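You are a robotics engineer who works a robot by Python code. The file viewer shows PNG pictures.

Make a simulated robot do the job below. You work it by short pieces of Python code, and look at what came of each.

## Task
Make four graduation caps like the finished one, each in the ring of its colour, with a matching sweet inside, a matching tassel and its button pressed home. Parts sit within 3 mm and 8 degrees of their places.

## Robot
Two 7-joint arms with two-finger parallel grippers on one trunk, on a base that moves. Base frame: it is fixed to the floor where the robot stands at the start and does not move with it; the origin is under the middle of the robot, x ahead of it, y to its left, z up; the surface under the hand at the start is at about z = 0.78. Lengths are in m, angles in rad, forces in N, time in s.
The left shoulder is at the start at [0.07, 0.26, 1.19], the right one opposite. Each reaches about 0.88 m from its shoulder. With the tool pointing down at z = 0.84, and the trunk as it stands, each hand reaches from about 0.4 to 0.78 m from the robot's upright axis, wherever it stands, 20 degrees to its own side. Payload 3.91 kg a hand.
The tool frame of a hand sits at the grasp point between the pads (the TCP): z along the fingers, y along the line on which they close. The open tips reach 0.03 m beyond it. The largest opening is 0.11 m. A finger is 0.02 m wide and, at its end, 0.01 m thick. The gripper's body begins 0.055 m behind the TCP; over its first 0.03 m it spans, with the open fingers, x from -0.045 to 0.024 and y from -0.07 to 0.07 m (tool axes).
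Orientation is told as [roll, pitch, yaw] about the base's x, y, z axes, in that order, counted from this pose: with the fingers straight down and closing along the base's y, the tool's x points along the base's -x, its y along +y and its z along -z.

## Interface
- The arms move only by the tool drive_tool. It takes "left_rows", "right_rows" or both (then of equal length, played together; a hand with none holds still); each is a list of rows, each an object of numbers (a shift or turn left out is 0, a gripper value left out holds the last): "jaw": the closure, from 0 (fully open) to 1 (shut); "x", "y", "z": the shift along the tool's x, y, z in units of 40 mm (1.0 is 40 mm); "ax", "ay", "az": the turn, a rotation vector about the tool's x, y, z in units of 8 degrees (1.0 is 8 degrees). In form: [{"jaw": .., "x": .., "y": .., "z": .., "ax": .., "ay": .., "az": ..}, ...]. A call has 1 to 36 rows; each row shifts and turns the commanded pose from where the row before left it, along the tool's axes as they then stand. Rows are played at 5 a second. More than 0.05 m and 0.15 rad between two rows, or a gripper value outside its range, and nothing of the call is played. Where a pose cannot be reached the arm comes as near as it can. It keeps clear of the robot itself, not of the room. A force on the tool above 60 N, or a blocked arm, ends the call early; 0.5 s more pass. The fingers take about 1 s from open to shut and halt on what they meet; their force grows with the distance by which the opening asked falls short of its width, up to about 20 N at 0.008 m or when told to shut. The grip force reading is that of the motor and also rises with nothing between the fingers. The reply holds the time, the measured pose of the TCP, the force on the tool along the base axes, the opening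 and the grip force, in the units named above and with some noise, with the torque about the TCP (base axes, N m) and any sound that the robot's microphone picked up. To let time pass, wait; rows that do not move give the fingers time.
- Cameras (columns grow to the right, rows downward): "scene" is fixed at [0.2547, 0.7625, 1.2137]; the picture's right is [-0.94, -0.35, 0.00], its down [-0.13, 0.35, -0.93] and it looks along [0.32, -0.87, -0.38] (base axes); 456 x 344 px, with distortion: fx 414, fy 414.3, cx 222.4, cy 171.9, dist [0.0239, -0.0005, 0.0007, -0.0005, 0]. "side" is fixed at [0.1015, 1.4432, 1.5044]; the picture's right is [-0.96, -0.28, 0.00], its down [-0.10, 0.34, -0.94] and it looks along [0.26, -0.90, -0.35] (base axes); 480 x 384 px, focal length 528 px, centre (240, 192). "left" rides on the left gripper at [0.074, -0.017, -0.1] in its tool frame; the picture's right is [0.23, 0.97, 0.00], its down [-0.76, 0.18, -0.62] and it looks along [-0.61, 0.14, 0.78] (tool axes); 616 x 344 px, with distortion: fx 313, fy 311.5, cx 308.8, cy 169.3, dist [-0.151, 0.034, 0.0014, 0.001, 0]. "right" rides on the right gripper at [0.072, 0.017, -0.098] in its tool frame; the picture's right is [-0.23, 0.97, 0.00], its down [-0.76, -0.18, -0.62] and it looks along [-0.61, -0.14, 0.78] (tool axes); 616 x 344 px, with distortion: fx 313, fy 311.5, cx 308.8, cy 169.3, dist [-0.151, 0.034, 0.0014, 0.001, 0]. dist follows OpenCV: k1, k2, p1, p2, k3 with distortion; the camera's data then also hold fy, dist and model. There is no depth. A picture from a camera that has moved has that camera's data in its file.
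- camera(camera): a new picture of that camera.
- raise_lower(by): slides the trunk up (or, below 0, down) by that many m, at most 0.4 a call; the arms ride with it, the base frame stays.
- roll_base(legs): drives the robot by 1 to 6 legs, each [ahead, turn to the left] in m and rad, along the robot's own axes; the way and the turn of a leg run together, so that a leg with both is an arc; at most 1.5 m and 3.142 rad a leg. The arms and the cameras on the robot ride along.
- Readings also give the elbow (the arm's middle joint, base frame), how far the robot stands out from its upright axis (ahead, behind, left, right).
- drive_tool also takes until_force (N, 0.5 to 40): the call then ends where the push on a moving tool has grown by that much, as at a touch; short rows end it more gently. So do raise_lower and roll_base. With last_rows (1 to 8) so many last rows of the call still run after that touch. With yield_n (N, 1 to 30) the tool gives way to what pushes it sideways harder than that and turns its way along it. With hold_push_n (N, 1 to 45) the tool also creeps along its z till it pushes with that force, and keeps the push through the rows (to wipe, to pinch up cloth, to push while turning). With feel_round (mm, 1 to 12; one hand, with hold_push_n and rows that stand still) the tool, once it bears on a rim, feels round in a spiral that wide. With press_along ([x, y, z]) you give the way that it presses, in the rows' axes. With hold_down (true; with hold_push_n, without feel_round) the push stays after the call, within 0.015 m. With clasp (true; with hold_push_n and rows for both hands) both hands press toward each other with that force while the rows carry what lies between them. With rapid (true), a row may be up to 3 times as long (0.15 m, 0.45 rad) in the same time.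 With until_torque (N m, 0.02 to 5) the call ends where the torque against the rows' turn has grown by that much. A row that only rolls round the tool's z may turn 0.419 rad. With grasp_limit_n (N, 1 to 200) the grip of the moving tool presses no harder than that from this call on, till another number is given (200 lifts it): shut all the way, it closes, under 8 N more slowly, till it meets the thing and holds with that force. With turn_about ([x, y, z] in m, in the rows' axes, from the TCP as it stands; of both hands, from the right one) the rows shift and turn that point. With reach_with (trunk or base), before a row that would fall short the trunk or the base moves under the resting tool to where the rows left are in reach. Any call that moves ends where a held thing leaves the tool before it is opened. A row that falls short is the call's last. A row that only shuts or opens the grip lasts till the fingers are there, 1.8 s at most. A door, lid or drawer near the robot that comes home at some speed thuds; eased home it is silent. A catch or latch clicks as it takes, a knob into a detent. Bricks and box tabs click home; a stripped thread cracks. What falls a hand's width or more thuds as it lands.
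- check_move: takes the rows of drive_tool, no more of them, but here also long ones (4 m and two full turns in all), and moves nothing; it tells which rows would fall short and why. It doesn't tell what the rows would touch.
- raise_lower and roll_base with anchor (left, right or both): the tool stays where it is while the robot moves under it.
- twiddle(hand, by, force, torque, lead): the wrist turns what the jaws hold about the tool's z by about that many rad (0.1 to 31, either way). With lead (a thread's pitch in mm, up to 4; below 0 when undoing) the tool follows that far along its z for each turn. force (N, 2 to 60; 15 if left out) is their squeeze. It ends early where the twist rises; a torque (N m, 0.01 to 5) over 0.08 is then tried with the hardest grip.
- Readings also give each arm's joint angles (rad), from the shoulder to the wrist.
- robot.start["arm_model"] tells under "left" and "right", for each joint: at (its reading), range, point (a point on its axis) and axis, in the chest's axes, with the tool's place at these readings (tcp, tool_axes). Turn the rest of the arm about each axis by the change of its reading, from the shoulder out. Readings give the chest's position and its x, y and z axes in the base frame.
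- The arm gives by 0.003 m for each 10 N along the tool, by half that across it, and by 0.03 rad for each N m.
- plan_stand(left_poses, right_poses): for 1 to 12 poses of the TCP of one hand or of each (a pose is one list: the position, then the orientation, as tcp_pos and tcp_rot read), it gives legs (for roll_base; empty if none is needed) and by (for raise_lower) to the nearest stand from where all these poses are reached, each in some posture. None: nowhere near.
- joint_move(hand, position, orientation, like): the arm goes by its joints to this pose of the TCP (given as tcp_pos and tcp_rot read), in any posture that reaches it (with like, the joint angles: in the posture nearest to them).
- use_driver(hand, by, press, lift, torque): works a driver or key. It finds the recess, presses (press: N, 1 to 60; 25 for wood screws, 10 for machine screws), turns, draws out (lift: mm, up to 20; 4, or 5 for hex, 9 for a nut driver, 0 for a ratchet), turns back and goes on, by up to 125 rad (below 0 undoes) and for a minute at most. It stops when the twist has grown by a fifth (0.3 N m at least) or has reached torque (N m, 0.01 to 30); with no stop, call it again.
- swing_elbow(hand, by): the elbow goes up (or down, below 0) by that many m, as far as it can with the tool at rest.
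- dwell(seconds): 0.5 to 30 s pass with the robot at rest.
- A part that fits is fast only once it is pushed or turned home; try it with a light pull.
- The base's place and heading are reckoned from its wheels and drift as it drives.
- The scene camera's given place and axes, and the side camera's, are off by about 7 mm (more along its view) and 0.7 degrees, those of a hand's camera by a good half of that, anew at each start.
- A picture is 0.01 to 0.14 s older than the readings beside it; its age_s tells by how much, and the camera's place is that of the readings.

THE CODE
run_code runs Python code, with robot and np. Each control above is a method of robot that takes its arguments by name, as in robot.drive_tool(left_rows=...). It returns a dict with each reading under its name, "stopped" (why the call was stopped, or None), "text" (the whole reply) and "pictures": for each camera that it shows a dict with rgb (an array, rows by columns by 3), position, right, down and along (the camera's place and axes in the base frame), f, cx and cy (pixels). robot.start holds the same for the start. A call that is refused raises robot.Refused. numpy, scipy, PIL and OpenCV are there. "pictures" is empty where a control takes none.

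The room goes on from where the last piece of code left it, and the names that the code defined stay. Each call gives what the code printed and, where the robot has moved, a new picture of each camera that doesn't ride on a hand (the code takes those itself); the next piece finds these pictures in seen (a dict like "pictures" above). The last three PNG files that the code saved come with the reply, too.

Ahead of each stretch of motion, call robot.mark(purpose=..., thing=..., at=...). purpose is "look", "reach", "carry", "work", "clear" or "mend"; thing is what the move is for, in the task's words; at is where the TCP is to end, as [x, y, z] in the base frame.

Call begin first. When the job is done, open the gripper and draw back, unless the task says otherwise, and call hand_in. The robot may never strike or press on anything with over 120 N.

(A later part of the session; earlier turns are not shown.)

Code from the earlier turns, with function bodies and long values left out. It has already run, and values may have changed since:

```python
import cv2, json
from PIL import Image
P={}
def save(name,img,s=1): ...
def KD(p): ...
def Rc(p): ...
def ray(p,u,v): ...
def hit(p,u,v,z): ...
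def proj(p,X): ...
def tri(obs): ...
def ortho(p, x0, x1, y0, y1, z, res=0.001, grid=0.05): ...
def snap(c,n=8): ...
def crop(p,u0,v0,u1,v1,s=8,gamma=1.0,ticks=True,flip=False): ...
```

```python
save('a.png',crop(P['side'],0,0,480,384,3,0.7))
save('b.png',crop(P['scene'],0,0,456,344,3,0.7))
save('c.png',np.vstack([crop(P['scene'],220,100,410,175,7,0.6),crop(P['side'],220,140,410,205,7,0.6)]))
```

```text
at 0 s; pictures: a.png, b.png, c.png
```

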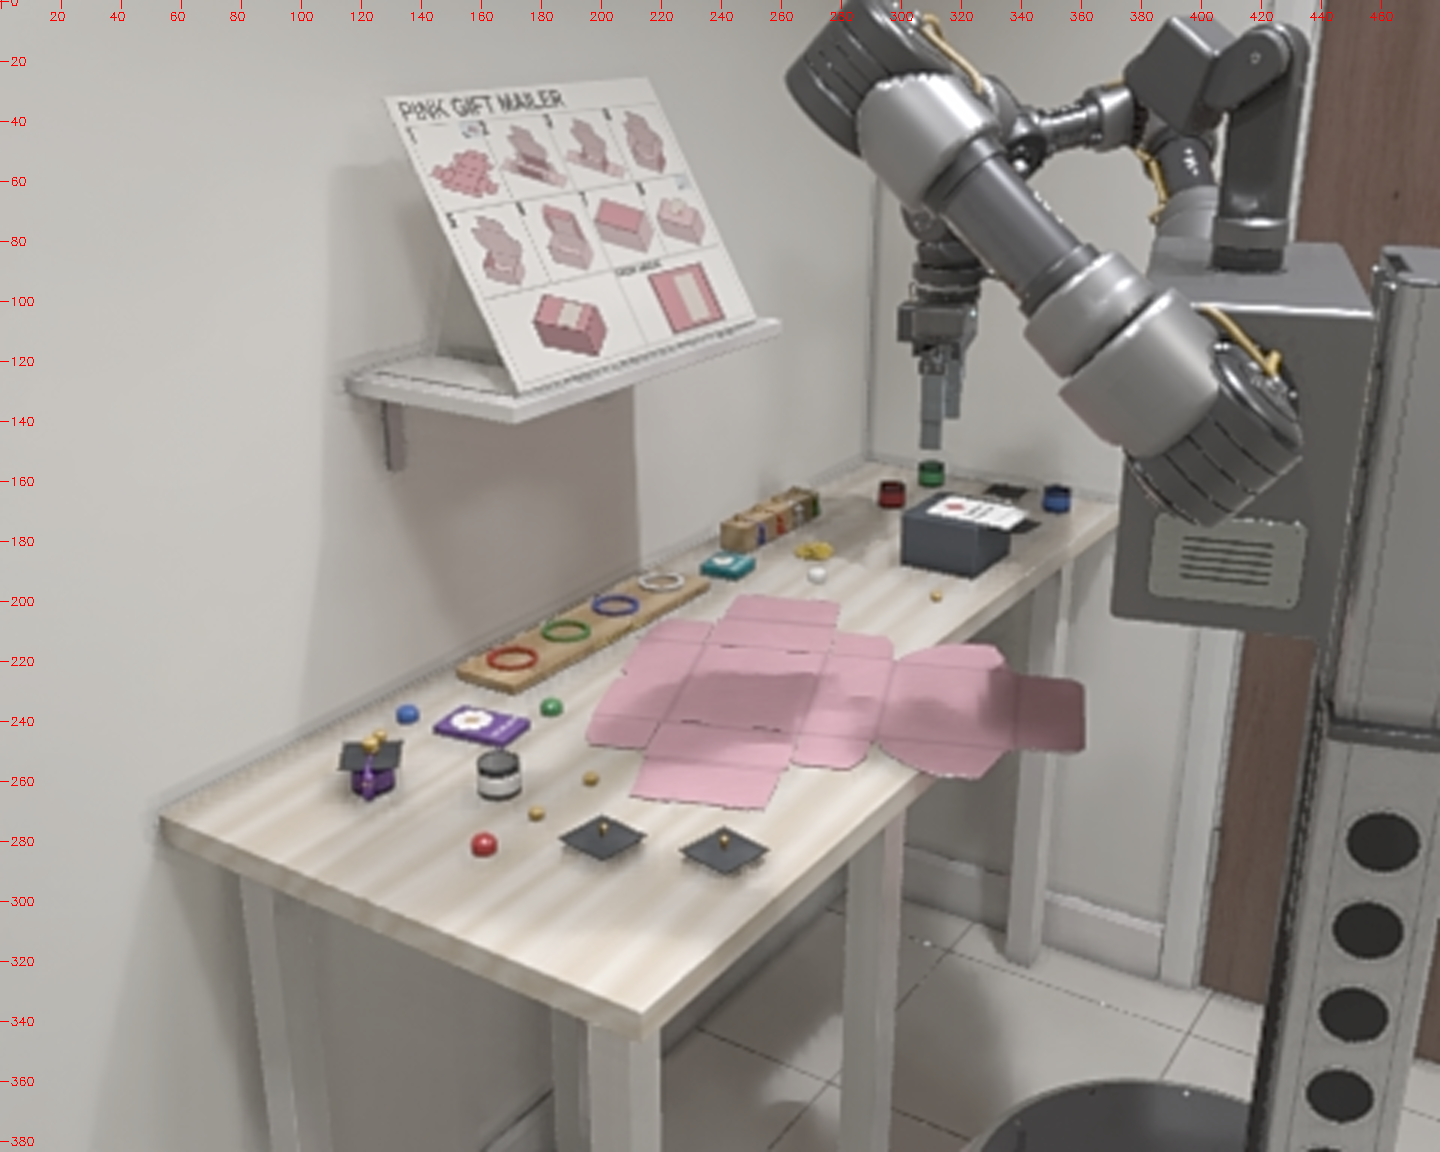

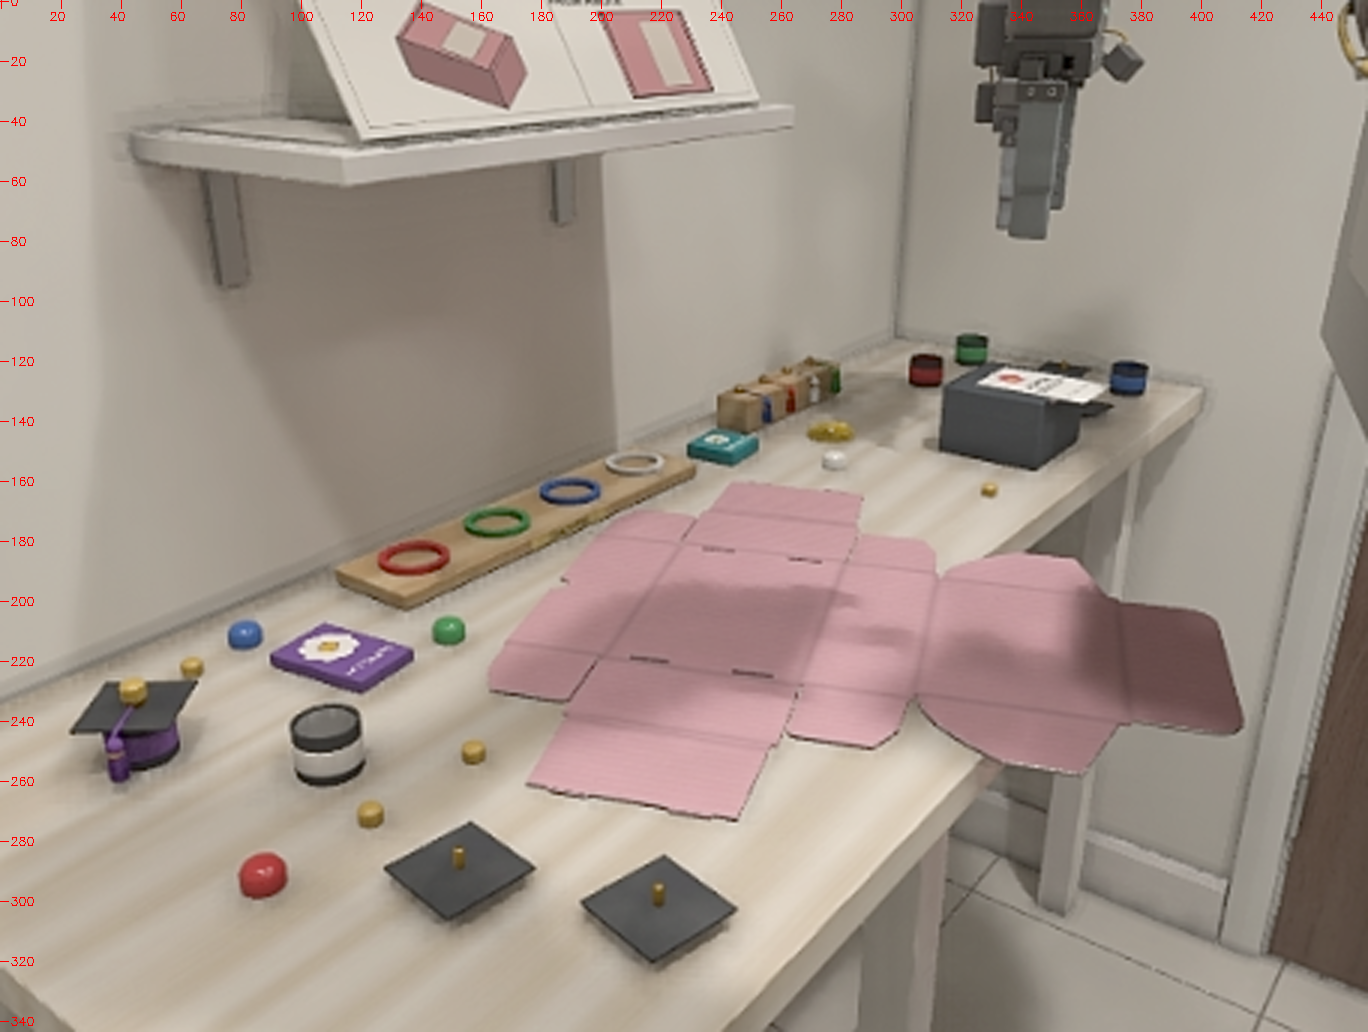

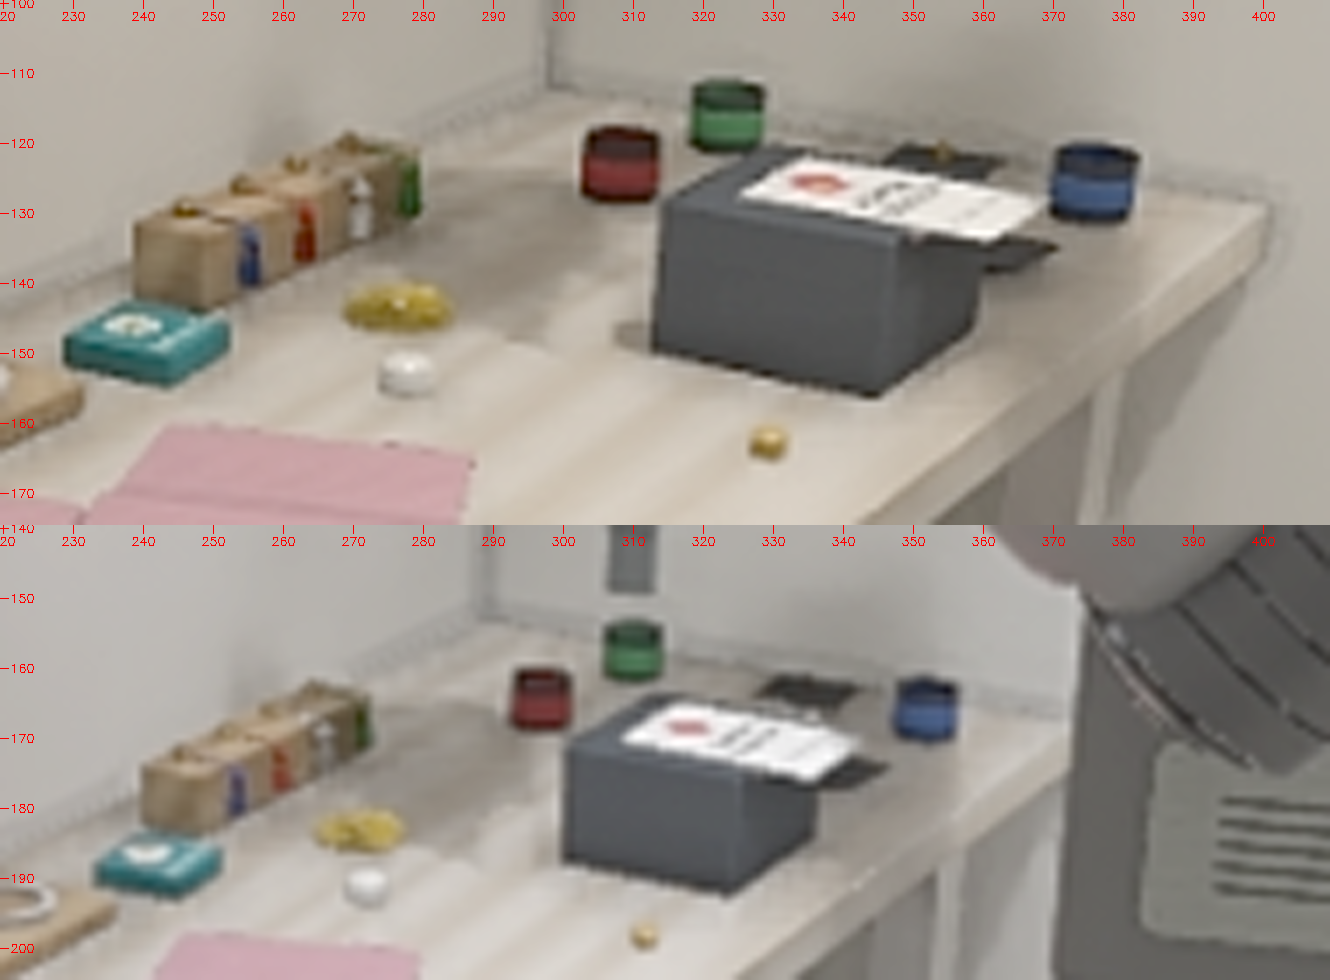

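```python
S,D_,L,R_=P['scene'],P['side'],P['left'],P['right']
np.set_printoptions(precision=4,suppress=True,linewidth=160)
def f3(x,y): return (x/3-.5,y/3-.5)
for n,a,b in [('shelf FL top',(345,160),(517,405)),('shelf FL bot',(345,185),(517,423)),('shelf BL top',(133,133),(347,377)),('shelf FR top',(794,105),(780,318)),('shelf FR bot',(794,126),(780,332)),('card BL',(361,140),(519,395)),('card BR',(760,103),(757,320)),('brk1',(232,288),(396,470)),('corner',(897,337),(872,460))]:
    print(n,tri([(S,*f3(*a)),(D_,*f3(*b))]))
for n,b in [('FL',(641,1012)),('BL',(160,817)),('FR',(1120,495)),('corner',(872,460))]:
    print(n,hit(D_,*f3(*b),0.78))
print('FR',hit(S,*f3(1203,388),0.78),'corner',hit(S,*f3(897,337),0.78), hit(R_,78,205,0.78))
print('leg R foot',hit(D_,*f3(1028,965),0),hit(S,*f3(1065,915),0))
print('base front', hit(D_,*f3(970,1150),0.25),hit(D_,*f3(1130,1080),0.25),hit(D_,*f3(970,1150),0.15),hit(D_,*f3(1130,1080),0.15))
# chest: assume side face at y=0.15
def hity(p,u,v,y):
    d=ray(p,u,v); o=np.array(p['position']); return o+d*(y-o[1])/d[1]
for y in (0.10,0.15,0.18):
    print(y,'chest front bottom',hity(D_,*f3(1112,613),y),'rear bottom',hity(D_,*f3(1320,638),y),'column',hity(D_,*f3(1290,800),y))
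# points seen by several
print('green sweet',tri([(S,149,209.5),(D_,183,235.3),(L,306,213.3)]))
print('button a',tri([(S,157.2,250.2),(D_,196.4,259),(L,385.6,190.3)]))
print('white sweet',tri([(S,277.7,153),(D_,271.8,191.2),(L,56.5,92.3),(R_,385.8,116.3)]))
print('pin',tri([(S,*f3(658,886)),(D_,241,279),(L,476,136.3)]))
print('bow',tri([(S,276.7,142.7),(D_,271,182.5),(L,9,98.3),(R_,320.3,145.7)]))
```

```text
shelf FL top (array([0.6684, 0.1534, 1.1418]), [array([ 2., -3.]), array([-1.2,  1.8])])
shelf FL bot (array([0.6638, 0.1639, 1.129 ]), [array([ 1.6, -2.5]), array([-1. ,  1.5])])
shelf BL top (array([0.8704, 0.0931, 1.1426]), [array([ 0.8, -1.6]), array([-0.5,  1. ])])
shelf FR top (array([ 0.5441, -0.3347,  1.1392]), [array([ 1. , -0.1]), array([-0.8,  0.1])])
shelf FR bot (array([ 0.5453, -0.3413,  1.1213]), [array([ 0.9, -0.1]), array([-0.7,  0.1])])
card BL (array([0.6741, 0.1307, 1.1479]), [array([ 1.1, -1.4]), array([-0.7,  0.9])])
card BR (array([ 0.5619, -0.294 ,  1.1433]), [array([ 1.4, -0.3]), array([-1. ,  0.2])])
brk1 (array([0.8523, 0.0416, 1.0344]), [array([ 0.6, -1.7]), array([-0.4,  1.2])])
corner (array([ 0.5593, -1.031 ,  0.7714]), [array([1. , 0.3]), array([-0.9, -0.2])])
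FL [0.4356 0.4994 0.78  ]
BL [0.9604 0.3408 0.78  ]
FR [ 0.153  -0.9181  0.78  ]
corner [ 0.5491 -0.9995  0.78  ]
FR [ 0.1534 -0.8689  0.78  ] corner [ 0.5584 -0.9995  0.78  ] [ 0.5738 -1.0056  0.78  ]
leg R foot [ 0.2273 -0.8116  0.    ] [ 0.2244 -0.8047  0.    ]
base front [ 0.2331 -0.0486  0.25  ] [ 0.062  -0.2267  0.25  ] [ 0.2436 -0.1675  0.15  ] [ 0.0588 -0.3598  0.15  ]
0.1 chest front bottom [0.1283 0.1    0.9833] rear bottom [-0.0458  0.1     0.9795] column [-0.0403  0.1     0.8223]
0.15 chest front bottom [0.1273 0.15   1.0027] rear bottom [-0.0403  0.15    0.9991] column [-0.035   0.15    0.8476]
0.18 chest front bottom [0.1267 0.18   1.0143] rear bottom [-0.037   0.18    1.0108] column [-0.0319  0.18    0.8629]
green sweet (array([0.6966, 0.0371, 0.786 ]), [array([ 1.6, -1. ]), array([-1. ,  0.7]), array([0.3, 0.2])])
button a (array([0.6015, 0.1728, 0.7837]), [array([ 2. , -1.7]), array([-1.3,  1.1]), array([0.4, 0. ])])
white sweet (array([ 0.5186, -0.4389,  0.7828]), [array([-0.4, -0.1]), array([-1.3,  0.6]), array([-4.8, -2. ]), array([ 2.7, -2.1])])
pin (array([0.4395, 0.2708, 0.7982]), [array([ 2.3, -1.9]), array([-1.4,  1.1]), array([ 0.5, -0.1])])
bow (array([ 0.5449, -0.5353,  0.7843]), [array([-0.4, -0.2]), array([-1.5,  0.3]), array([-5.1, -2.7]), array([ 2.4, -2.1])])
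at 0 s; pictures: none, as the robot has not moved
```

```python
TH=np.radians(-16.2)
eu=np.array([np.cos(TH),np.sin(TH),0]); ev=np.array([-np.sin(TH),np.cos(TH),0]); ez=np.array([0,0,1.])
def uv(X): X=np.array(X,float); return np.array([X[:2]@eu[:2],X[:2]@ev[:2],X[2] if len(X)>2 else 0])
def W(u,v,z): return u*eu+v*ev+z*ez
def hitu(p,a,b,u):
    d=ray(p,a,b); o=np.array(p['position']); return o+d*(u-o@eu)/(d@eu)
for n,X in [('FL',(0.4356,0.4994)),('BL',(.9604,.3408)),('FR',(.153,-.89)),('corner',(.56,-1.0)),('legR',(.226,-.81)),('shelf',(.668,.155)),('shelf',(.545,-.338)),('shelfB',(.87,.093))]: print(n,uv(X))
for u in (0.29,0.30,0.31,0.32):
    print(u,'side midleg right edge',uv(hitu(D_,*f3(903,830),u)),'mid edge',uv(hitu(D_,*f3(880,900),u)),' scene right',uv(hitu(S,*f3(948,850),u)),'mid',uv(hitu(S,*f3(915,950),u)))
    print('   front-left leg', uv(hitu(D_,*f3(662,1100),u)),uv(hitu(D_,*f3(633,1100),u)),' right leg',uv(hitu(D_,*f3(1070,600),u)),uv(hitu(D_,*f3(1058,600),u)))
print(tri([(S,*f3(948,830)),(D_,*f3(905,812))]))
save('a.png',np.hstack([crop(D_,260,250,480,384,4,0.7)[:536],crop(S,270,210,420,344,4,0.7)]))
save('b.png',crop(L,330,0,616,250,4,0.9))
```

```text
FL [0.279  0.6011 0.    ]
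BL [0.8272 0.5952 0.    ]
FR [ 0.3952 -0.812   0.    ]
corner [ 0.8168 -0.8041  0.    ]
legR [ 0.443  -0.7148  0.    ]
shelf [0.5982 0.3352 0.    ]
shelf [ 0.6177 -0.1725  0.    ]
shelfB [0.8095 0.332  0.    ]
0.29 side midleg right edge [0.29   0.1263 0.7036] mid edge [0.29   0.1731 0.6466]  scene right [0.29   0.1444 0.6982] mid [0.29   0.1844 0.6434]
   front-left leg [0.29   0.5596 0.6663] [0.29   0.5989 0.6931]  right leg [ 0.29   -0.3219  0.8045] [ 0.29   -0.2792  0.8187]
0.3 side midleg right edge [0.3    0.1047 0.6901] mid edge [0.3    0.1522 0.6322]  scene right [0.3    0.1189 0.6782] mid [0.3    0.1605 0.6213]
   front-left leg [0.3    0.5452 0.6522] [0.3    0.5852 0.6794]  right leg [ 0.3    -0.3511  0.7928] [ 0.3    -0.3076  0.8072]
0.31 side midleg right edge [0.31   0.0831 0.6767] mid edge [0.31   0.1314 0.6178]  scene right [0.31   0.0933 0.6582] mid [0.31   0.1365 0.5993]
   front-left leg [0.31   0.5308 0.6381] [0.31   0.5715 0.6658]  right leg [ 0.31   -0.3803  0.781 ] [ 0.31   -0.3361  0.7957]
0.32 side midleg right edge [0.32   0.0614 0.6632] mid edge [0.32   0.1105 0.6034]  scene right [0.32   0.0678 0.6383] mid [0.32   0.1125 0.5772]
   front-left leg [0.32   0.5165 0.624 ] [0.32   0.5578 0.6522]  right leg [ 0.32   -0.4094  0.7692] [ 0.32   -0.3645  0.7841]
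(array([0.3057, 0.135 , 0.7729]), [array([ 4.4, -1.2]), array([-2.6,  0.9])])
at 0 s; pictures: a.png, b.png
```

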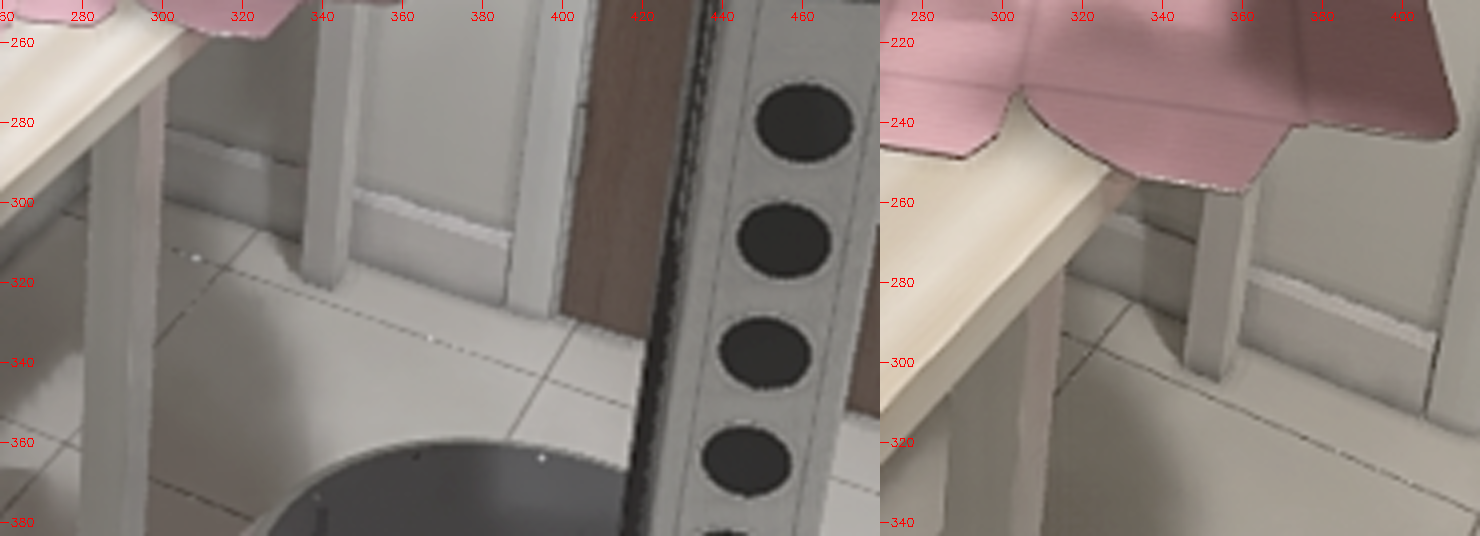

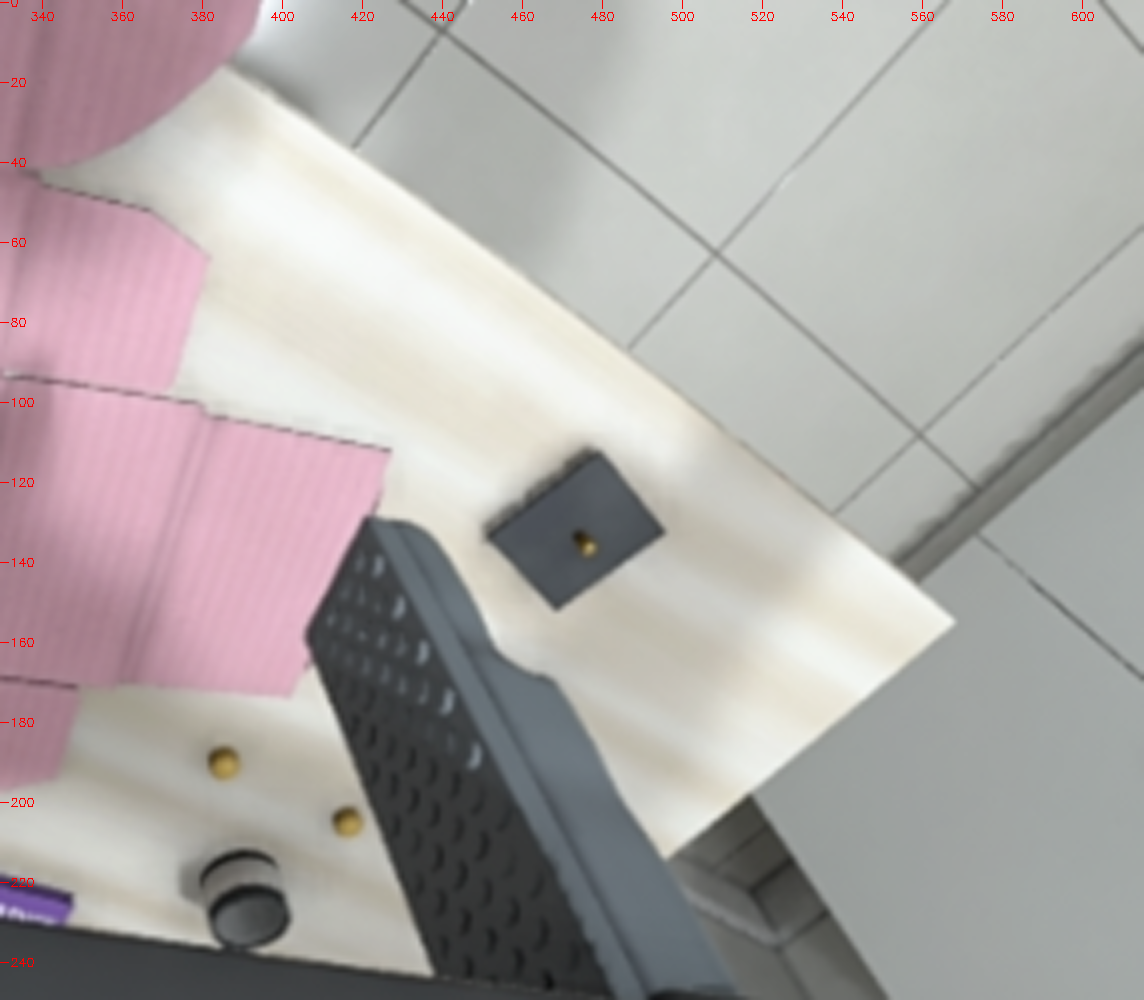

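```python
from scipy.spatial.transform import Rotation as Rot
from scipy.optimize import least_squares, minimize
pts=[(327.5,383),(333,374),(342,367),(355,362),(375,359.5),(395,361),(415,365)]
for z in (0.2,0.22,0.24,0.26,0.28,0.3):
    print(z,[round(float(np.hypot(*hit(D_,*q,z)[:2])),3) for q in pts])
AM=robot.start['arm_model']
def fk(side,q):
    m=AM[side]; Rr=np.eye(3); t=np.zeros(3); pts=[];axs=[]
    for i in range(7):
        p=np.array(m['point'][i]); a=np.array(m['axis'][i]); a=a/np.linalg.norm(a)
        pts.append(Rr@p+t); axs.append(Rr@a)
        Ri=Rot.from_rotvec(a*(q[i]-m['at'][i])).as_matrix()
        t=t+Rr@(p-Ri@p); Rr=Rr@Ri
    return Rr@np.array(m['tcp'])+t, Rr@np.array(m['tool_axes']).T, np.array(pts), np.array(axs)
def toolR(az,tilt):
    # az: azimuth (deg, table frame) the fingers lean towards; camera on the far/upper side
    a=np.radians(az); t=np.radians(tilt); d=np.cos(a)*eu+np.sin(a)*ev
    z=np.sin(t)*d-np.cos(t)*ez; x=np.cos(t)*d+np.sin(t)*ez
    return np.stack([x,np.cross(z,x),z],1)
R0=np.diag([-1.,1,-1])
def rpy2R(r): return Rot.from_euler('xyz',r).as_matrix()@R0
def R2rpy(Rm): return Rot.from_matrix(Rm@R0.T).as_euler('xyz')
def ik(side,pos,Rt,chest,head,q0,n=60):
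    Rb=Rot.from_euler('z',head).as_matrix(); p=Rb.T@(pos-chest); Rt=Rb.T@Rt
    rg=np.array(AM[side]['range']); q=np.array(q0,float)
    for it in range(n):
        t,Rm,pp,aa=fk(side,q)
        e=np.r_[p-t,0.3*Rot.from_matrix(Rt@Rm.T).as_rotvec()]
        if np.linalg.norm(e)<1e-4: break
        J=np.vstack([np.cross(aa,t-pp).T,0.3*aa.T])
        for k in range(3):
            dq=J.T@np.linalg.solve(J@J.T+2e-4*np.eye(6),e)
            bad=((q+dq<rg[:,0]+.03)&(dq<0)&(q<rg[:,0]+.04))|((q+dq>rg[:,1]-.03)&(dq>0)&(q>rg[:,1]-.04))
            if not bad.any(): break
            J[:,bad]=0
        q=np.clip(q+dq*min(1,0.4/np.abs(dq).max()),rg[:,0]+.03,rg[:,1]-.03)
    t,Rm,pp,aa=fk(side,q)
    return q,np.linalg.norm(e),pp@Rb.T+chest
for s in ('left','right'):
    t,Rm,pp,aa=fk(s,np.zeros(7)); print(s,t,'\n',Rm,'\n',pp,'\n',aa)
poses_l=[list(W(.773,-.137,.84))+list(R2rpy(toolR(-20,30))),list(W(.771,.374,.815))+list(R2rpy(toolR(15,30))),list(W(.347,.386,.815))+list(R2rpy(toolR(15,30)))]
poses_r=[list(W(.773,.17,.84))+list(R2rpy(toolR(35,30))),list(W(.676,-.742,.82))+list(R2rpy(toolR(-35,30))),list(W(.46,-.73,.82))+list(R2rpy(toolR(-45,30)))]
print(robot.plan_stand(left_poses=poses_l,right_poses=poses_r)['text'])
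```

```text
0.2 [0.249, 0.266, 0.28, 0.29, 0.299, 0.304, 0.312]
0.22 [0.237, 0.25, 0.26, 0.267, 0.273, 0.277, 0.285]
0.24 [0.228, 0.236, 0.242, 0.245, 0.248, 0.25, 0.259]
0.26 [0.22, 0.223, 0.224, 0.223, 0.222, 0.224, 0.232]
0.28 [0.215, 0.213, 0.209, 0.203, 0.197, 0.197, 0.206]
0.3 [0.213, 0.205, 0.195, 0.184, 0.173, 0.17, 0.18]
left [ 0.0701  0.26   -0.8781] 
 [[-1.      0.0001  0.0002]
 [ 0.0001  1.     -0.0004]
 [-0.0002 -0.0004 -1.    ]] 
 [[ 0.0699  0.1881  0.    ]
 [ 0.0699  0.2605 -0.    ]
 [ 0.0699  0.2604 -0.1136]
 [ 0.1009  0.2603 -0.3784]
 [ 0.07    0.2602 -0.6105]
 [ 0.07    0.2601 -0.6881]
 [ 0.07    0.2601 -0.7431]] 
 [[ 0.     -1.      0.0003]
 [ 1.     -0.      0.0001]
 [-0.0002  0.0004  1.    ]
 [-0.     -1.      0.0004]
 [ 1.     -0.      0.0001]
 [-0.0001 -1.      0.0005]
 [-0.0002  0.0004  1.    ]]
right [ 0.07   -0.2601 -0.8777] 
 [[-1.      0.0002  0.0003]
 [ 0.0002  1.     -0.0003]
 [-0.0003 -0.0003 -1.    ]] 
 [[ 0.0699 -0.1875  0.0001]
 [ 0.0699 -0.2598  0.0002]
 [ 0.0699 -0.2598 -0.1134]
 [ 0.101  -0.2599 -0.3782]
 [ 0.07   -0.2599 -0.6102]
 [ 0.0699 -0.26   -0.6877]
 [ 0.07   -0.26   -0.7427]] 
 [[ 0.     -1.      0.0003]
 [-1.      0.     -0.0001]
 [ 0.0001 -0.0003 -1.    ]
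 [-0.0001 -1.      0.0003]
 [-1.      0.0001 -0.0002]
 [-0.0001 -1.      0.0002]
 [ 0.0003 -0.0003 -1.    ]]
legs: None
by: None
at 0 s; pictures: scene, side
```

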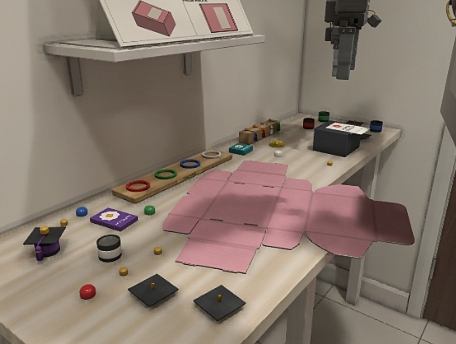

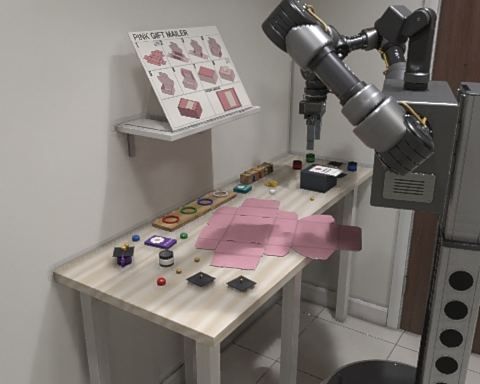

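```python
T={'left':{'ringW':(.773,-.137,.845),'ringB':(.774,-.033,.865),'ringR':(.773,.17,.865),'btn':(.771,.374,.813),'board':(.347,.386,.813),'sweetR':(.536,.487,.813)},
   'right':{'ringR':(.773,.17,.845),'ringW':(.773,-.137,.86),'cupG':(.676,-.742,.825),'cupB':(.46,-.731,.825),'tas':(.75,-.32,.83),'btn':(.454,-.296,.813)}}
seed={'left':[1.5,0.4,-1.56,1.0,-1.0,0,1.2],'right':[1.5,0.4,1.56,1.0,-1.0,0,-1.2]}
for s in seed:
    for sg in (1,-1):
        q=list(seed[s]); q[2]*=sg
        t,Rm,pp,aa=fk(s,q); print(s,q,t,Rm[:,0],Rm[:,2],pp[3])
```

```text
left [1.5, 0.4, -1.56, 1.0, -1.0, 0, 1.2] [ 0.7423  0.1898 -0.2696] [-0.4756  0.7368 -0.4806] [ 0.3892 -0.3137 -0.8661] [ 0.4297  0.3792 -0.0251]
left [1.5, 0.4, 1.56, 1.0, -1.0, 0, 1.2] [0.5169 0.7999 0.1975] [ 0.2601 -0.8393  0.4774] [0.1549 0.5243 0.8374] [ 0.4056  0.4363 -0.0235]
right [1.5, 0.4, 1.56, 1.0, -1.0, 0, -1.2] [ 0.5168 -0.7992  0.1978] [ 0.4519 -0.7164 -0.5315] [ 0.1548 -0.5239  0.8376] [ 0.4055 -0.4357 -0.0233]
right [1.5, 0.4, -1.56, 1.0, -1.0, 0, -1.2] [ 0.7424 -0.1893 -0.2695] [0.8836 0.1388 0.4472] [ 0.3892  0.3133 -0.8662] [ 0.4296 -0.3785 -0.025 ]
at 0 s; pictures: none, as the robot has not moved
```

```python
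seed={'left':[1.5,0.4,-1.56,1.0,-1.0,0,-1.2],'right':[1.5,0.4,-1.56,1.0,-1.0,0,-1.2]}
def evalstand(u,v,hd,cz,tilt,verbose=True):
    chest=W(u,v,cz); head=np.radians(hd); out=[]
    for s in T:
        sh=uv(chest+Rot.from_euler('z',head).apply([.07,.26 if s=='left' else -.26,0]))
        for n,X in T[s].items():
            az=np.degrees(np.arctan2(X[1]-sh[1],X[0]-sh[0]))
            q,e,pp=ik(s,W(*X),toolR(az,tilt),chest,head,seed[s])
            out.append((s[0]+n,round(az),round(e,3),round(q[3],2),round(q[4],2),round(pp[3][2],2)))
    return out
for st in [(.10,-.13,0),(.08,-.10,0),(.12,-.15,0),(.05,-.04,-3),(.10,-.13,5),(.13,-.17,5)]:
    for cz,tilt in [(1.05,30),(1.05,35)]:
        print(st,cz,tilt,'leg dist',round(np.hypot(.31-st[0],.085-st[1]),3)); print('   ',[tuple(o[:1])+tuple(float(x) for x in o[1:]) for o in evalstand(*st,cz,tilt) if 'ring' in o[0] or o[0] in('lbtn','rcupG') or o[2]>0])
```

```text
(0.1, -0.13, 0) 1.05 30 leg dist 0.301
    [('lringW', -22.0, 0.009, 0.74, -1.1, 1.07), ('lringB', -14.0, 0.0, 0.94, -1.17, 1.09), ('lringR', 3.0, 0.0, 1.1, -1.21, 1.08), ('lbtn', 19.0, 0.0, 0.81, -1.07, 1.05), ('lboard', 44.0, 0.029, 2.48, -1.44, 1.11), ('rringR', 45.0, 0.0, 0.51, -0.86, 1.08), ('rringW', 23.0, 0.0, 1.66, -1.38, 1.08), ('rcupG', -41.0, 0.0, 1.65, -1.32, 1.05), ('rbtn', 17.0, 0.14, 2.48, -1.44, 1.08)]
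(0.1, -0.13, 0) 1.05 35 leg dist 0.301
    [('lringW', -22.0, 0.0, 0.83, -1.02, 1.07), ('lringB', -14.0, 0.0, 1.07, -1.11, 1.08), ('lringR', 3.0, 0.0, 1.21, -1.15, 1.08), ('lbtn', 19.0, 0.0, 0.96, -1.0, 1.05), ('lboard', 44.0, 0.039, 2.48, -1.44, 1.1), ('rringR', 45.0, 0.0, 0.62, -0.99, 1.06), ('rringW', 23.0, 0.0, 1.73, -1.34, 1.07), ('rcupG', -41.0, 0.0, 1.72, -1.24, 1.05), ('rbtn', 17.0, 0.151, 2.48, -1.44, 1.07)]
(0.08, -0.1, 0) 1.05 30 leg dist 0.295
    [('lringW', -24.0, 0.034, 0.73, -1.04, 1.06), ('lringB', -16.0, 0.0, 0.67, -1.12, 1.09), ('lringR', 0.0, 0.0, 0.95, -1.17, 1.09), ('lbtn', 16.0, 0.0, 0.71, -1.05, 1.05), ('lboard', 39.0, 0.033, 2.48, -1.44, 1.11), ('rringR', 42.0, 0.0, 0.37, -1.07, 1.07), ('rringW', 19.0, 0.0, 1.62, -1.37, 1.07), ('rcupG', -42.0, 0.0, 1.47, -1.27, 1.05), ('rbtn', 8.0, 0.129, 2.48, -1.44, 1.08)]
(0.08, -0.1, 0) 1.05 35 leg dist 0.295
    [('lringW', -24.0, 0.019, 0.72, -1.01, 1.05), ('lringB', -16.0, 0.0, 0.86, -1.06, 1.08), ('lringR', 0.0, 0.0, 1.09, -1.11, 1.08), ('lbtn', 16.0, 0.0, 0.88, -0.98, 1.05), ('lboard', 39.0, 0.044, 2.48, -1.44, 1.1), ('rringR', 42.0, 0.0, 0.69, -1.0, 1.07), ('rringW', 19.0, 0.0, 1.7, -1.32, 1.07), ('rcupG', -42.0, 0.0, 1.56, -1.18, 1.05), ('rbtn', 8.0, 0.14, 2.48, -1.44, 1.07)]
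(0.12, -0.15, 0) 1.05 30 leg dist 0.302
    [('lringW', -21.0, 0.0, 0.89, -1.13, 1.07), ('lringB', -13.0, 0.0, 1.11, -1.21, 1.09), ('lringR', 4.0, 0.0, 1.22, -1.25, 1.08), ('lbtn', 21.0, 0.0, 0.91, -1.09, 1.05), ('lboard', 49.0, 0.028, 2.48, -1.44, 1.11), ('rringR', 47.0, 0.004, 0.62, -0.82, 1.09), ('rringW', 25.0, 0.0, 1.71, -1.4, 1.08), ('rcupG', -41.0, 0.0, 1.78, -1.36, 1.05), ('rbtn', 23.0, 0.15, 2.48, -1.44, 1.07)]
(0.12, -0.15, 0) 1.05 35 leg dist 0.302
    [('lringW', -21.0, 0.0, 1.04, -1.07, 1.06), ('lringB', -13.0, 0.0, 1.23, -1.15, 1.08), ('lringR', 4.0, 0.0, 1.32, -1.19, 1.07), ('lbtn', 21.0, 0.0, 1.05, -1.02, 1.04), ('lboard', 49.0, 0.039, 2.48, -1.44, 1.1), ('rringR', 47.0, 0.0, 0.61, -0.99, 1.06), ('rringW', 25.0, 0.0, 1.78, -1.35, 1.07), ('rcupG', -41.0, 0.0, 1.85, -1.3, 1.05), ('rbtn', 23.0, 0.154, 2.48, -0.72, 1.18)]
(0.05, -0.04, -3) 1.05 30 leg dist 0.288
    [('lringW', -27.0, 0.097, 0.79, -0.89, 1.08), ('lringB', -20.0, 0.018, 0.65, -0.89, 1.1), ('lringR', -5.0, 0.0, 0.79, -1.14, 1.09), ('lbtn', 11.0, 0.0, 0.7, -1.05, 1.05), ('lboard', 29.0, 0.05, 2.48, -1.44, 1.1), ('rringR', 37.0, 0.0, 0.41, -1.07, 1.07), ('rringW', 13.0, 0.0, 1.49, -1.33, 1.07), ('rcupG', -43.0, 0.0, 1.07, -1.18, 1.05), ('rbtn', -4.0, 0.094, 2.48, -1.44, 1.09)]
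(0.05, -0.04, -3) 1.05 35 leg dist 0.288
    [('lringW', -27.0, 0.052, 0.69, -0.92, 1.04), ('lringB', -20.0, 0.003, 0.6, -0.91, 1.09), ('lringR', -5.0, 0.0, 0.96, -1.08, 1.08), ('lbtn', 11.0, 0.0, 0.88, -0.98, 1.05), ('lboard', 29.0, 0.061, 2.48, -1.44, 1.1), ('rringR', 37.0, 0.0, 0.71, -1.0, 1.07), ('rringW', 13.0, 0.0, 1.57, -1.28, 1.07), ('rcupG', -43.0, 0.0, 1.19, -1.09, 1.05), ('rbtn', -4.0, 0.106, 2.48, -1.44, 1.08)]
(0.1, -0.13, 5) 1.05 30 leg dist 0.301
    [('lringW', -21.0, 0.053, 0.74, -1.2, 1.04), ('lringB', -14.0, 0.0, 0.73, -1.13, 1.09), ('lringR', 3.0, 0.0, 0.92, -1.17, 1.09), ('lbtn', 19.0, 0.0, 0.54, -1.03, 1.05), ('lboard', 42.0, 0.013, 2.48, -1.44, 1.11), ('rringR', 45.0, 0.0, 0.67, -1.09, 1.07), ('rringW', 22.0, 0.0, 1.77, -1.43, 1.07), ('rcupG', -43.0, 0.0, 1.68, -1.31, 1.06), ('rbtn', 15.0, 0.159, 2.48, -1.44, 1.07)]
(0.1, -0.13, 5) 1.05 35 leg dist 0.301
    [('lringW', -21.0, 0.021, 0.83, -1.02, 1.05), ('lringB', -14.0, 0.0, 0.91, -1.07, 1.08), ('lringR', 3.0, 0.0, 1.06, -1.11, 1.08), ('lbtn', 19.0, 0.0, 0.77, -0.96, 1.05), ('lboard', 42.0, 0.023, 2.48, -1.44, 1.11), ('rringR', 45.0, 0.0, 0.86, -1.03, 1.07), ('rringW', 22.0, 0.0, 1.84, -1.39, 1.07), ('rcupG', -43.0, 0.0, 1.75, -1.24, 1.06), ('rbtn', 15.0, 0.17, 2.48, -1.44, 1.05)]
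(0.13, -0.17, 5) 1.05 30 leg dist 0.312
    [('lringW', -19.0, 0.0, 0.85, -1.12, 1.07), ('lringB', -11.0, 0.0, 1.05, -1.19, 1.09), ('lringR', 6.0, 0.0, 1.12, -1.22, 1.08), ('lbtn', 22.0, 0.0, 0.72, -1.05, 1.05), ('lboard', 50.0, 0.006, 2.48, -1.44, 1.11), ('rringR', 49.0, 0.0, 0.55, -1.08, 1.07), ('rringW', 27.0, 0.0, 1.82, -1.43, 1.08), ('rcupG', -43.0, 0.0, 1.9, -1.4, 1.06), ('rbtn', 29.0, 0.17, 2.48, -1.44, 1.06)]
(0.13, -0.17, 5) 1.05 35 leg dist 0.312
    [('lringW', -19.0, 0.0, 1.0, -1.06, 1.06), ('lringB', -11.0, 0.0, 1.18, -1.13, 1.08), ('lringR', 6.0, 0.0, 1.23, -1.16, 1.08), ('lbtn', 22.0, 0.0, 0.9, -0.98, 1.05), ('lboard', 50.0, 0.017, 2.48, -1.44, 1.11), ('rringR', 49.0, 0.0, 0.78, -1.01, 1.07), ('rringW', 27.0, 0.0, 1.89, -1.4, 1.07), ('rcupG', -43.0, 0.0, 1.96, -1.35, 1.06), ('rcupB', -64.0, 0.004, 2.48, -0.0, 1.29), ('rbtn', 29.0, 0.174, 2.48, -0.63, 1.13)]
at 0 s; pictures: none, as the robot has not moved
```

```python
def boxdist(P_,lo,hi):
    d=np.maximum(np.maximum(np.array(lo)-P_,P_-np.array(hi)),0); return np.linalg.norm(d,axis=-1)
def uvs(X): X=np.atleast_2d(X); return np.stack([X@eu,X@ev,X[:,2]],1)
OBS={'shelf':((.600,-.18,1.118),(.9,.34,1.145)),'card':((.61,-.15,1.14),(.9,.32,1.5)),'wall':((.822,-2,0),(2,2,2)),'rwall':((-1,-2,0),(2,-.80,2)),'table':((.14,-.81,.7),(.9,.6,.785)),'box':((.42,-.51,.7),(.57,-.35,.865))}
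def armclear(pp,tcp,Rt):
    segs=[(pp[1],pp[3],.07),(pp[3],pp[3],.08),(pp[3],pp[4],.05),(pp[4],pp[5],.045),(pp[5],tcp-0.10*Rt[:,2],.045)]
    out={}
    for a,b,r in segs:
        Q=uvs(a+np.linspace(0,1,12)[:,None]*(b-a))
        for k,(lo,hi) in OBS.items(): out[k]=min(out.get(k,9),boxdist(Q,lo,hi).min()-r)
    k=min(out,key=out.get); return k,round(float(out[k]),3)
def tcp_for_tip(tip,Rt): return tip-0.03*Rt[:,2]+0.008*Rt[:,0]
TT={'left':[('ringW',(.773,-.137,.83),None,50),('ringWb',(.773,-.137,.85),None,48),('ringB',(.774,-.033,.85),None,48),('ringG34',(.777,.067,.85),30,48),('ringR',(.773,.17,.85),None,48),('btn',(.771,.374,.783),20,48),('board',(.347,.386,.783),-10,48),('board',(.347,.386,.783),80,48),('btnN',(.454,-.296,.783),None,48)],
   'right':[('ringR',(.74,.15,.85),34,48),('ringRc',(.773,.17,.83),None,48),('ringW',(.773,-.137,.85),34,48),('cupG',(.676,-.742,.795),-35,48),('cupB',(.46,-.731,.795),-30,48),('brd',(.484,-.60,.785),0,48),('tas',(.75,-.32,.80),0,48)]}
seeds={'left':[[1.5,0.4,-1.56,1.0,-1.0,0,-1.2],[1.6,0.9,-1.9,1.5,-.6,0,-1.0]],'right':[[1.5,0.4,-1.56,1.0,-1.0,0,-1.2],[1.6,0.9,-1.9,1.5,-.6,0,-1.0]]}
for st in [(0,0,-9),(.05,-.07,-5),(.07,-.10,-4)]:
  for cz in (1.08,):
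    print(st,cz)
    chest=W(st[0],st[1],cz); head=np.radians(st[2])
    for s in TT:
        sh=uv(chest+Rot.from_euler('z',head).apply([.07,.26 if s=='left' else -.26,0]))
        for n,X,az,tl in TT[s]:
            if az is None: az=np.degrees(np.arctan2(X[1]-sh[1],X[0]-sh[0]))
            Rt=toolR(az,tl); tcp=tcp_for_tip(W(*X),Rt)
            best=min([ik(s,tcp,Rt,chest,head,q0) for q0 in seeds[s]],key=lambda r:round(r[1],3))
            q,e,pp=best
            print('  ',s,n,round(az),'e',round(e,3),np.round(q,2),'elb',np.round(uv(pp[3]),2),armclear(pp,tcp,Rt))
print(robot.check_move(right_rows=[{'x':-2,'z':1,'az':10}])['text'])
```

```text
(0, 0, -9) 1.08
   left ringW -29 e 0.015 [ 1.33 -0.37 -1.14  0.54 -0.58 -0.52 -1.9 ] elb [0.39 0.15 1.01] ('shelf', 0.062)
   left ringWb -29 e 0.02 [ 1.37 -0.37 -1.1   0.54 -0.66 -0.54 -1.88] elb [0.39 0.15 1.02] ('shelf', 0.037)
   left ringB -22 e 0.0 [ 1.54 -0.17 -1.61  0.8  -0.74 -0.33 -1.25] elb [0.41 0.22 1.07] ('shelf', 0.011)
   left ringG34 30 e 0.0 [ 1.43 -0.37 -1.12  0.38 -0.75 -1.16 -1.15] elb [0.4  0.15 1.05] ('shelf', 0.023)
   left ringR -7 e 0.0 [ 1.54  0.25 -1.59  1.19 -0.82 -0.5  -1.08] elb [0.4  0.38 1.07] ('shelf', 0.009)
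   left btn 20 e 0.0 [ 1.44  0.43 -1.62  1.09 -0.79 -0.66 -0.93] elb [0.37 0.44 1.03] ('table', 0.046)
   left board -10 e 0.029 [ 1.59  1.54 -2.27  2.48 -0.08 -0.67 -1.68] elb [0.03 0.65 1.06] ('table', 0.046)
   left board 80 e 0.0 [ 1.89 -0.05 -2.54  2.4  -1.43 -0.1   1.99] elb [0.4  0.28 1.17] ('table', 0.046)
   left btnN -53 e 0.039 [ 1.2  -0.37 -1.54  1.39 -0.83 -0.77 -1.32] elb [0.37 0.14 0.96] ('table', 0.046)
   right ringR 34 e 0.0 [ 1.54  0.06 -1.58  1.13 -0.79 -0.45 -1.16] elb [ 0.48 -0.19  1.07] ('shelf', 0.009)
   right ringRc 32 e 0.0 [ 1.51 -0.07 -1.63  0.83 -0.71 -0.35 -1.24] elb [ 0.47 -0.14  1.06] ('shelf', 0.028)
   right ringW 34 e 0.0 [ 1.5   0.7  -1.54  1.46 -0.73 -0.24 -1.42] elb [ 0.44 -0.43  1.06] ('shelf', 0.06)
   right cupG -35 e 0.0 [ 1.34  1.31 -1.55  1.08 -0.6  -0.34 -1.18] elb [ 0.27 -0.59  1.05] ('table', 0.058)
   right cupB -30 e 0.0 [ 1.27  1.9  -1.72  1.8  -0.37 -0.39 -1.19] elb [ 0.06 -0.63  1.1 ] ('table', 0.058)
   right brd 0 e 0.0 [ 1.17  1.88 -1.71  1.95 -0.2  -0.18 -1.51] elb [ 0.07 -0.63  1.11] ('table', 0.048)
   right tas 0 e 0.0 [ 1.4   0.95 -1.55  1.62 -0.76 -0.64 -1.05] elb [ 0.38 -0.51  1.04] ('box', 0.041)
(0.05, -0.07, -5) 1.08
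   left ringW -25 e 0.0 [ 1.49 -0.22 -1.62  0.96 -0.69 -0.44 -1.24] elb [0.44 0.16 1.05] ('shelf', 0.037)
   left ringWb -25 e 0.0 [ 1.54 -0.24 -1.6   0.92 -0.77 -0.39 -1.21] elb [0.44 0.15 1.07] ('shelf', 0.009)
   left ringB -18 e 0.0 [ 1.54 -0.01 -1.58  1.18 -0.83 -0.51 -1.1 ] elb [0.45 0.24 1.07] ('shelf', 0.007)
   left ringG34 30 e 0.0 [ 1.56 -0.24 -1.55  0.76 -1.31 -0.83 -0.36] elb [0.44 0.15 1.08] ('shelf', -0.01)
   left ringR -2 e 0.0 [ 1.53  0.35 -1.56  1.39 -0.89 -0.59 -0.98] elb [0.41 0.37 1.07] ('shelf', 0.006)
   left btn 20 e 0.0 [ 1.43  0.54 -1.61  1.23 -0.76 -0.65 -0.99] elb [0.37 0.43 1.03] ('table', 0.046)
   left board -10 e 0.002 [ 0.92  1.72 -1.61  2.48 -0.09 -0.48 -1.77] elb [-0.03  0.57  1.1 ] ('table', 0.046)
   left board 80 e 0.033 [ 1.93  0.1  -2.54  2.48 -1.44 -0.19  1.89] elb [0.42 0.29 1.19] ('table', 0.046)
   left btnN -52 e 0.0 [ 1.33 -0.37 -1.66  1.7  -0.91 -0.84 -0.97] elb [0.43 0.1  1.  ] ('table', 0.046)
   right ringR 34 e 0.0 [ 1.54  0.01 -1.58  1.22 -0.89 -0.59 -0.97] elb [ 0.53 -0.21  1.07] ('shelf', 0.003)
   right ringRc 39 e 0.0 [ 1.51 -0.05 -1.61  0.98 -0.74 -0.43 -1.2 ] elb [ 0.53 -0.19  1.06] ('shelf', 0.016)
   right ringW 34 e 0.0 [ 1.49  0.74 -1.52  1.73 -0.82 -0.47 -1.19] elb [ 0.51 -0.48  1.06] ('shelf', 0.063)
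   right cupG -35 e 0.0 [ 1.29  1.56 -1.56  1.57 -0.65 -0.57 -0.96] elb [ 0.27 -0.68  1.07] ('rwall', 0.044)
   right cupB -30 e 0.0 [ 1.38  2.14 -1.86  2.11 -0.35 -0.56 -1.21] elb [ 0.06 -0.67  1.1 ] ('rwall', 0.046)
   right brd 0 e 0.0 [ 1.21  2.07 -1.9   2.25 -0.08 -0.36 -1.58] elb [ 0.09 -0.68  1.12] ('rwall', 0.04)
   right tas 0 e 0.0 [ 1.41  0.97 -1.55  1.91 -0.99 -0.85 -0.7 ] elb [ 0.46 -0.55  1.04] ('box', 0.041)
(0.07, -0.1, -4) 1.08
   left ringW -24 e 0.0 [ 1.49 -0.14 -1.61  1.14 -0.73 -0.53 -1.17] elb [0.46 0.17 1.05] ('shelf', 0.035)
   left ringWb -24 e 0.0 [ 1.54 -0.16 -1.59  1.11 -0.81 -0.48 -1.13] elb [0.46 0.16 1.07] ('shelf', 0.007)
   left ringB -16 e 0.0 [ 1.53  0.06 -1.57  1.32 -0.87 -0.56 -1.03] elb [0.46 0.24 1.07] ('shelf', 0.005)
   left ringG34 30 e 0.0 [ 1.56 -0.15 -1.54  0.95 -1.41 -0.85 -0.24] elb [0.46 0.16 1.08] ('shelf', -0.011)
   left ringR 0 e 0.0 [ 1.53  0.4  -1.55  1.47 -0.93 -0.63 -0.94] elb [0.41 0.36 1.07] ('shelf', 0.005)
   left btn 20 e 0.0 [ 1.42  0.6  -1.6   1.28 -0.74 -0.63 -1.02] elb [0.36 0.42 1.03] ('table', 0.046)
   left board -10 e 0.0 [ 1.03  1.8  -1.7   2.44 -0.11 -0.35 -1.8 ] elb [-0.04  0.53  1.1 ] ('table', 0.046)
   left board 80 e 0.051 [ 1.95  0.21 -2.54  2.48 -1.44 -0.22  1.77] elb [0.42 0.31 1.2 ] ('table', 0.046)
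   left btnN -51 e 0.0 [ 1.34 -0.34 -1.67  1.83 -1.   -0.9  -0.85] elb [0.44 0.09 1.  ] ('table', 0.046)
   right ringR 34 e 0.0 [ 1.54 -0.05 -1.58  1.21 -0.93 -0.62 -0.91] elb [ 0.55 -0.21  1.07] ('shelf', -0.004)
   right ringRc 41 e 0.0 [ 1.51 -0.08 -1.61  0.99 -0.74 -0.43 -1.2 ] elb [ 0.55 -0.2   1.05] ('shelf', 0.006)
   right ringW 34 e 0.0 [ 1.49  0.71 -1.51  1.8  -0.87 -0.55 -1.09] elb [ 0.54 -0.49  1.06] ('shelf', 0.061)
   right cupG -35 e 0.0 [ 1.29  1.62 -1.57  1.73 -0.69 -0.66 -0.87] elb [ 0.28 -0.71  1.08] ('rwall', 0.012)
   right cupB -30 e 0.0 [ 1.49  2.24 -1.91  2.23 -0.41 -0.64 -1.24] elb [ 0.05 -0.69  1.09] ('rwall', 0.028)
   right brd 0 e 0.0 [ 1.26  2.12 -1.99  2.36 -0.04 -0.44 -1.63] elb [ 0.1  -0.7   1.12] ('rwall', 0.016)
   right tas 0 e 0.0 [ 1.42  0.92 -1.56  1.99 -1.15 -0.91 -0.48] elb [ 0.5  -0.56  1.04] ('box', 0.041)
right hand would fall short: row 1 (row 1: joint 5, 7 at its end (1 is at the shoulder); short by 0.037 m and 0.576 rad; another posture of the arm reaches the last pose; with reach_with the robot looks for a place from which the rows are in reach)
at 0 s; pictures: scene, side
```

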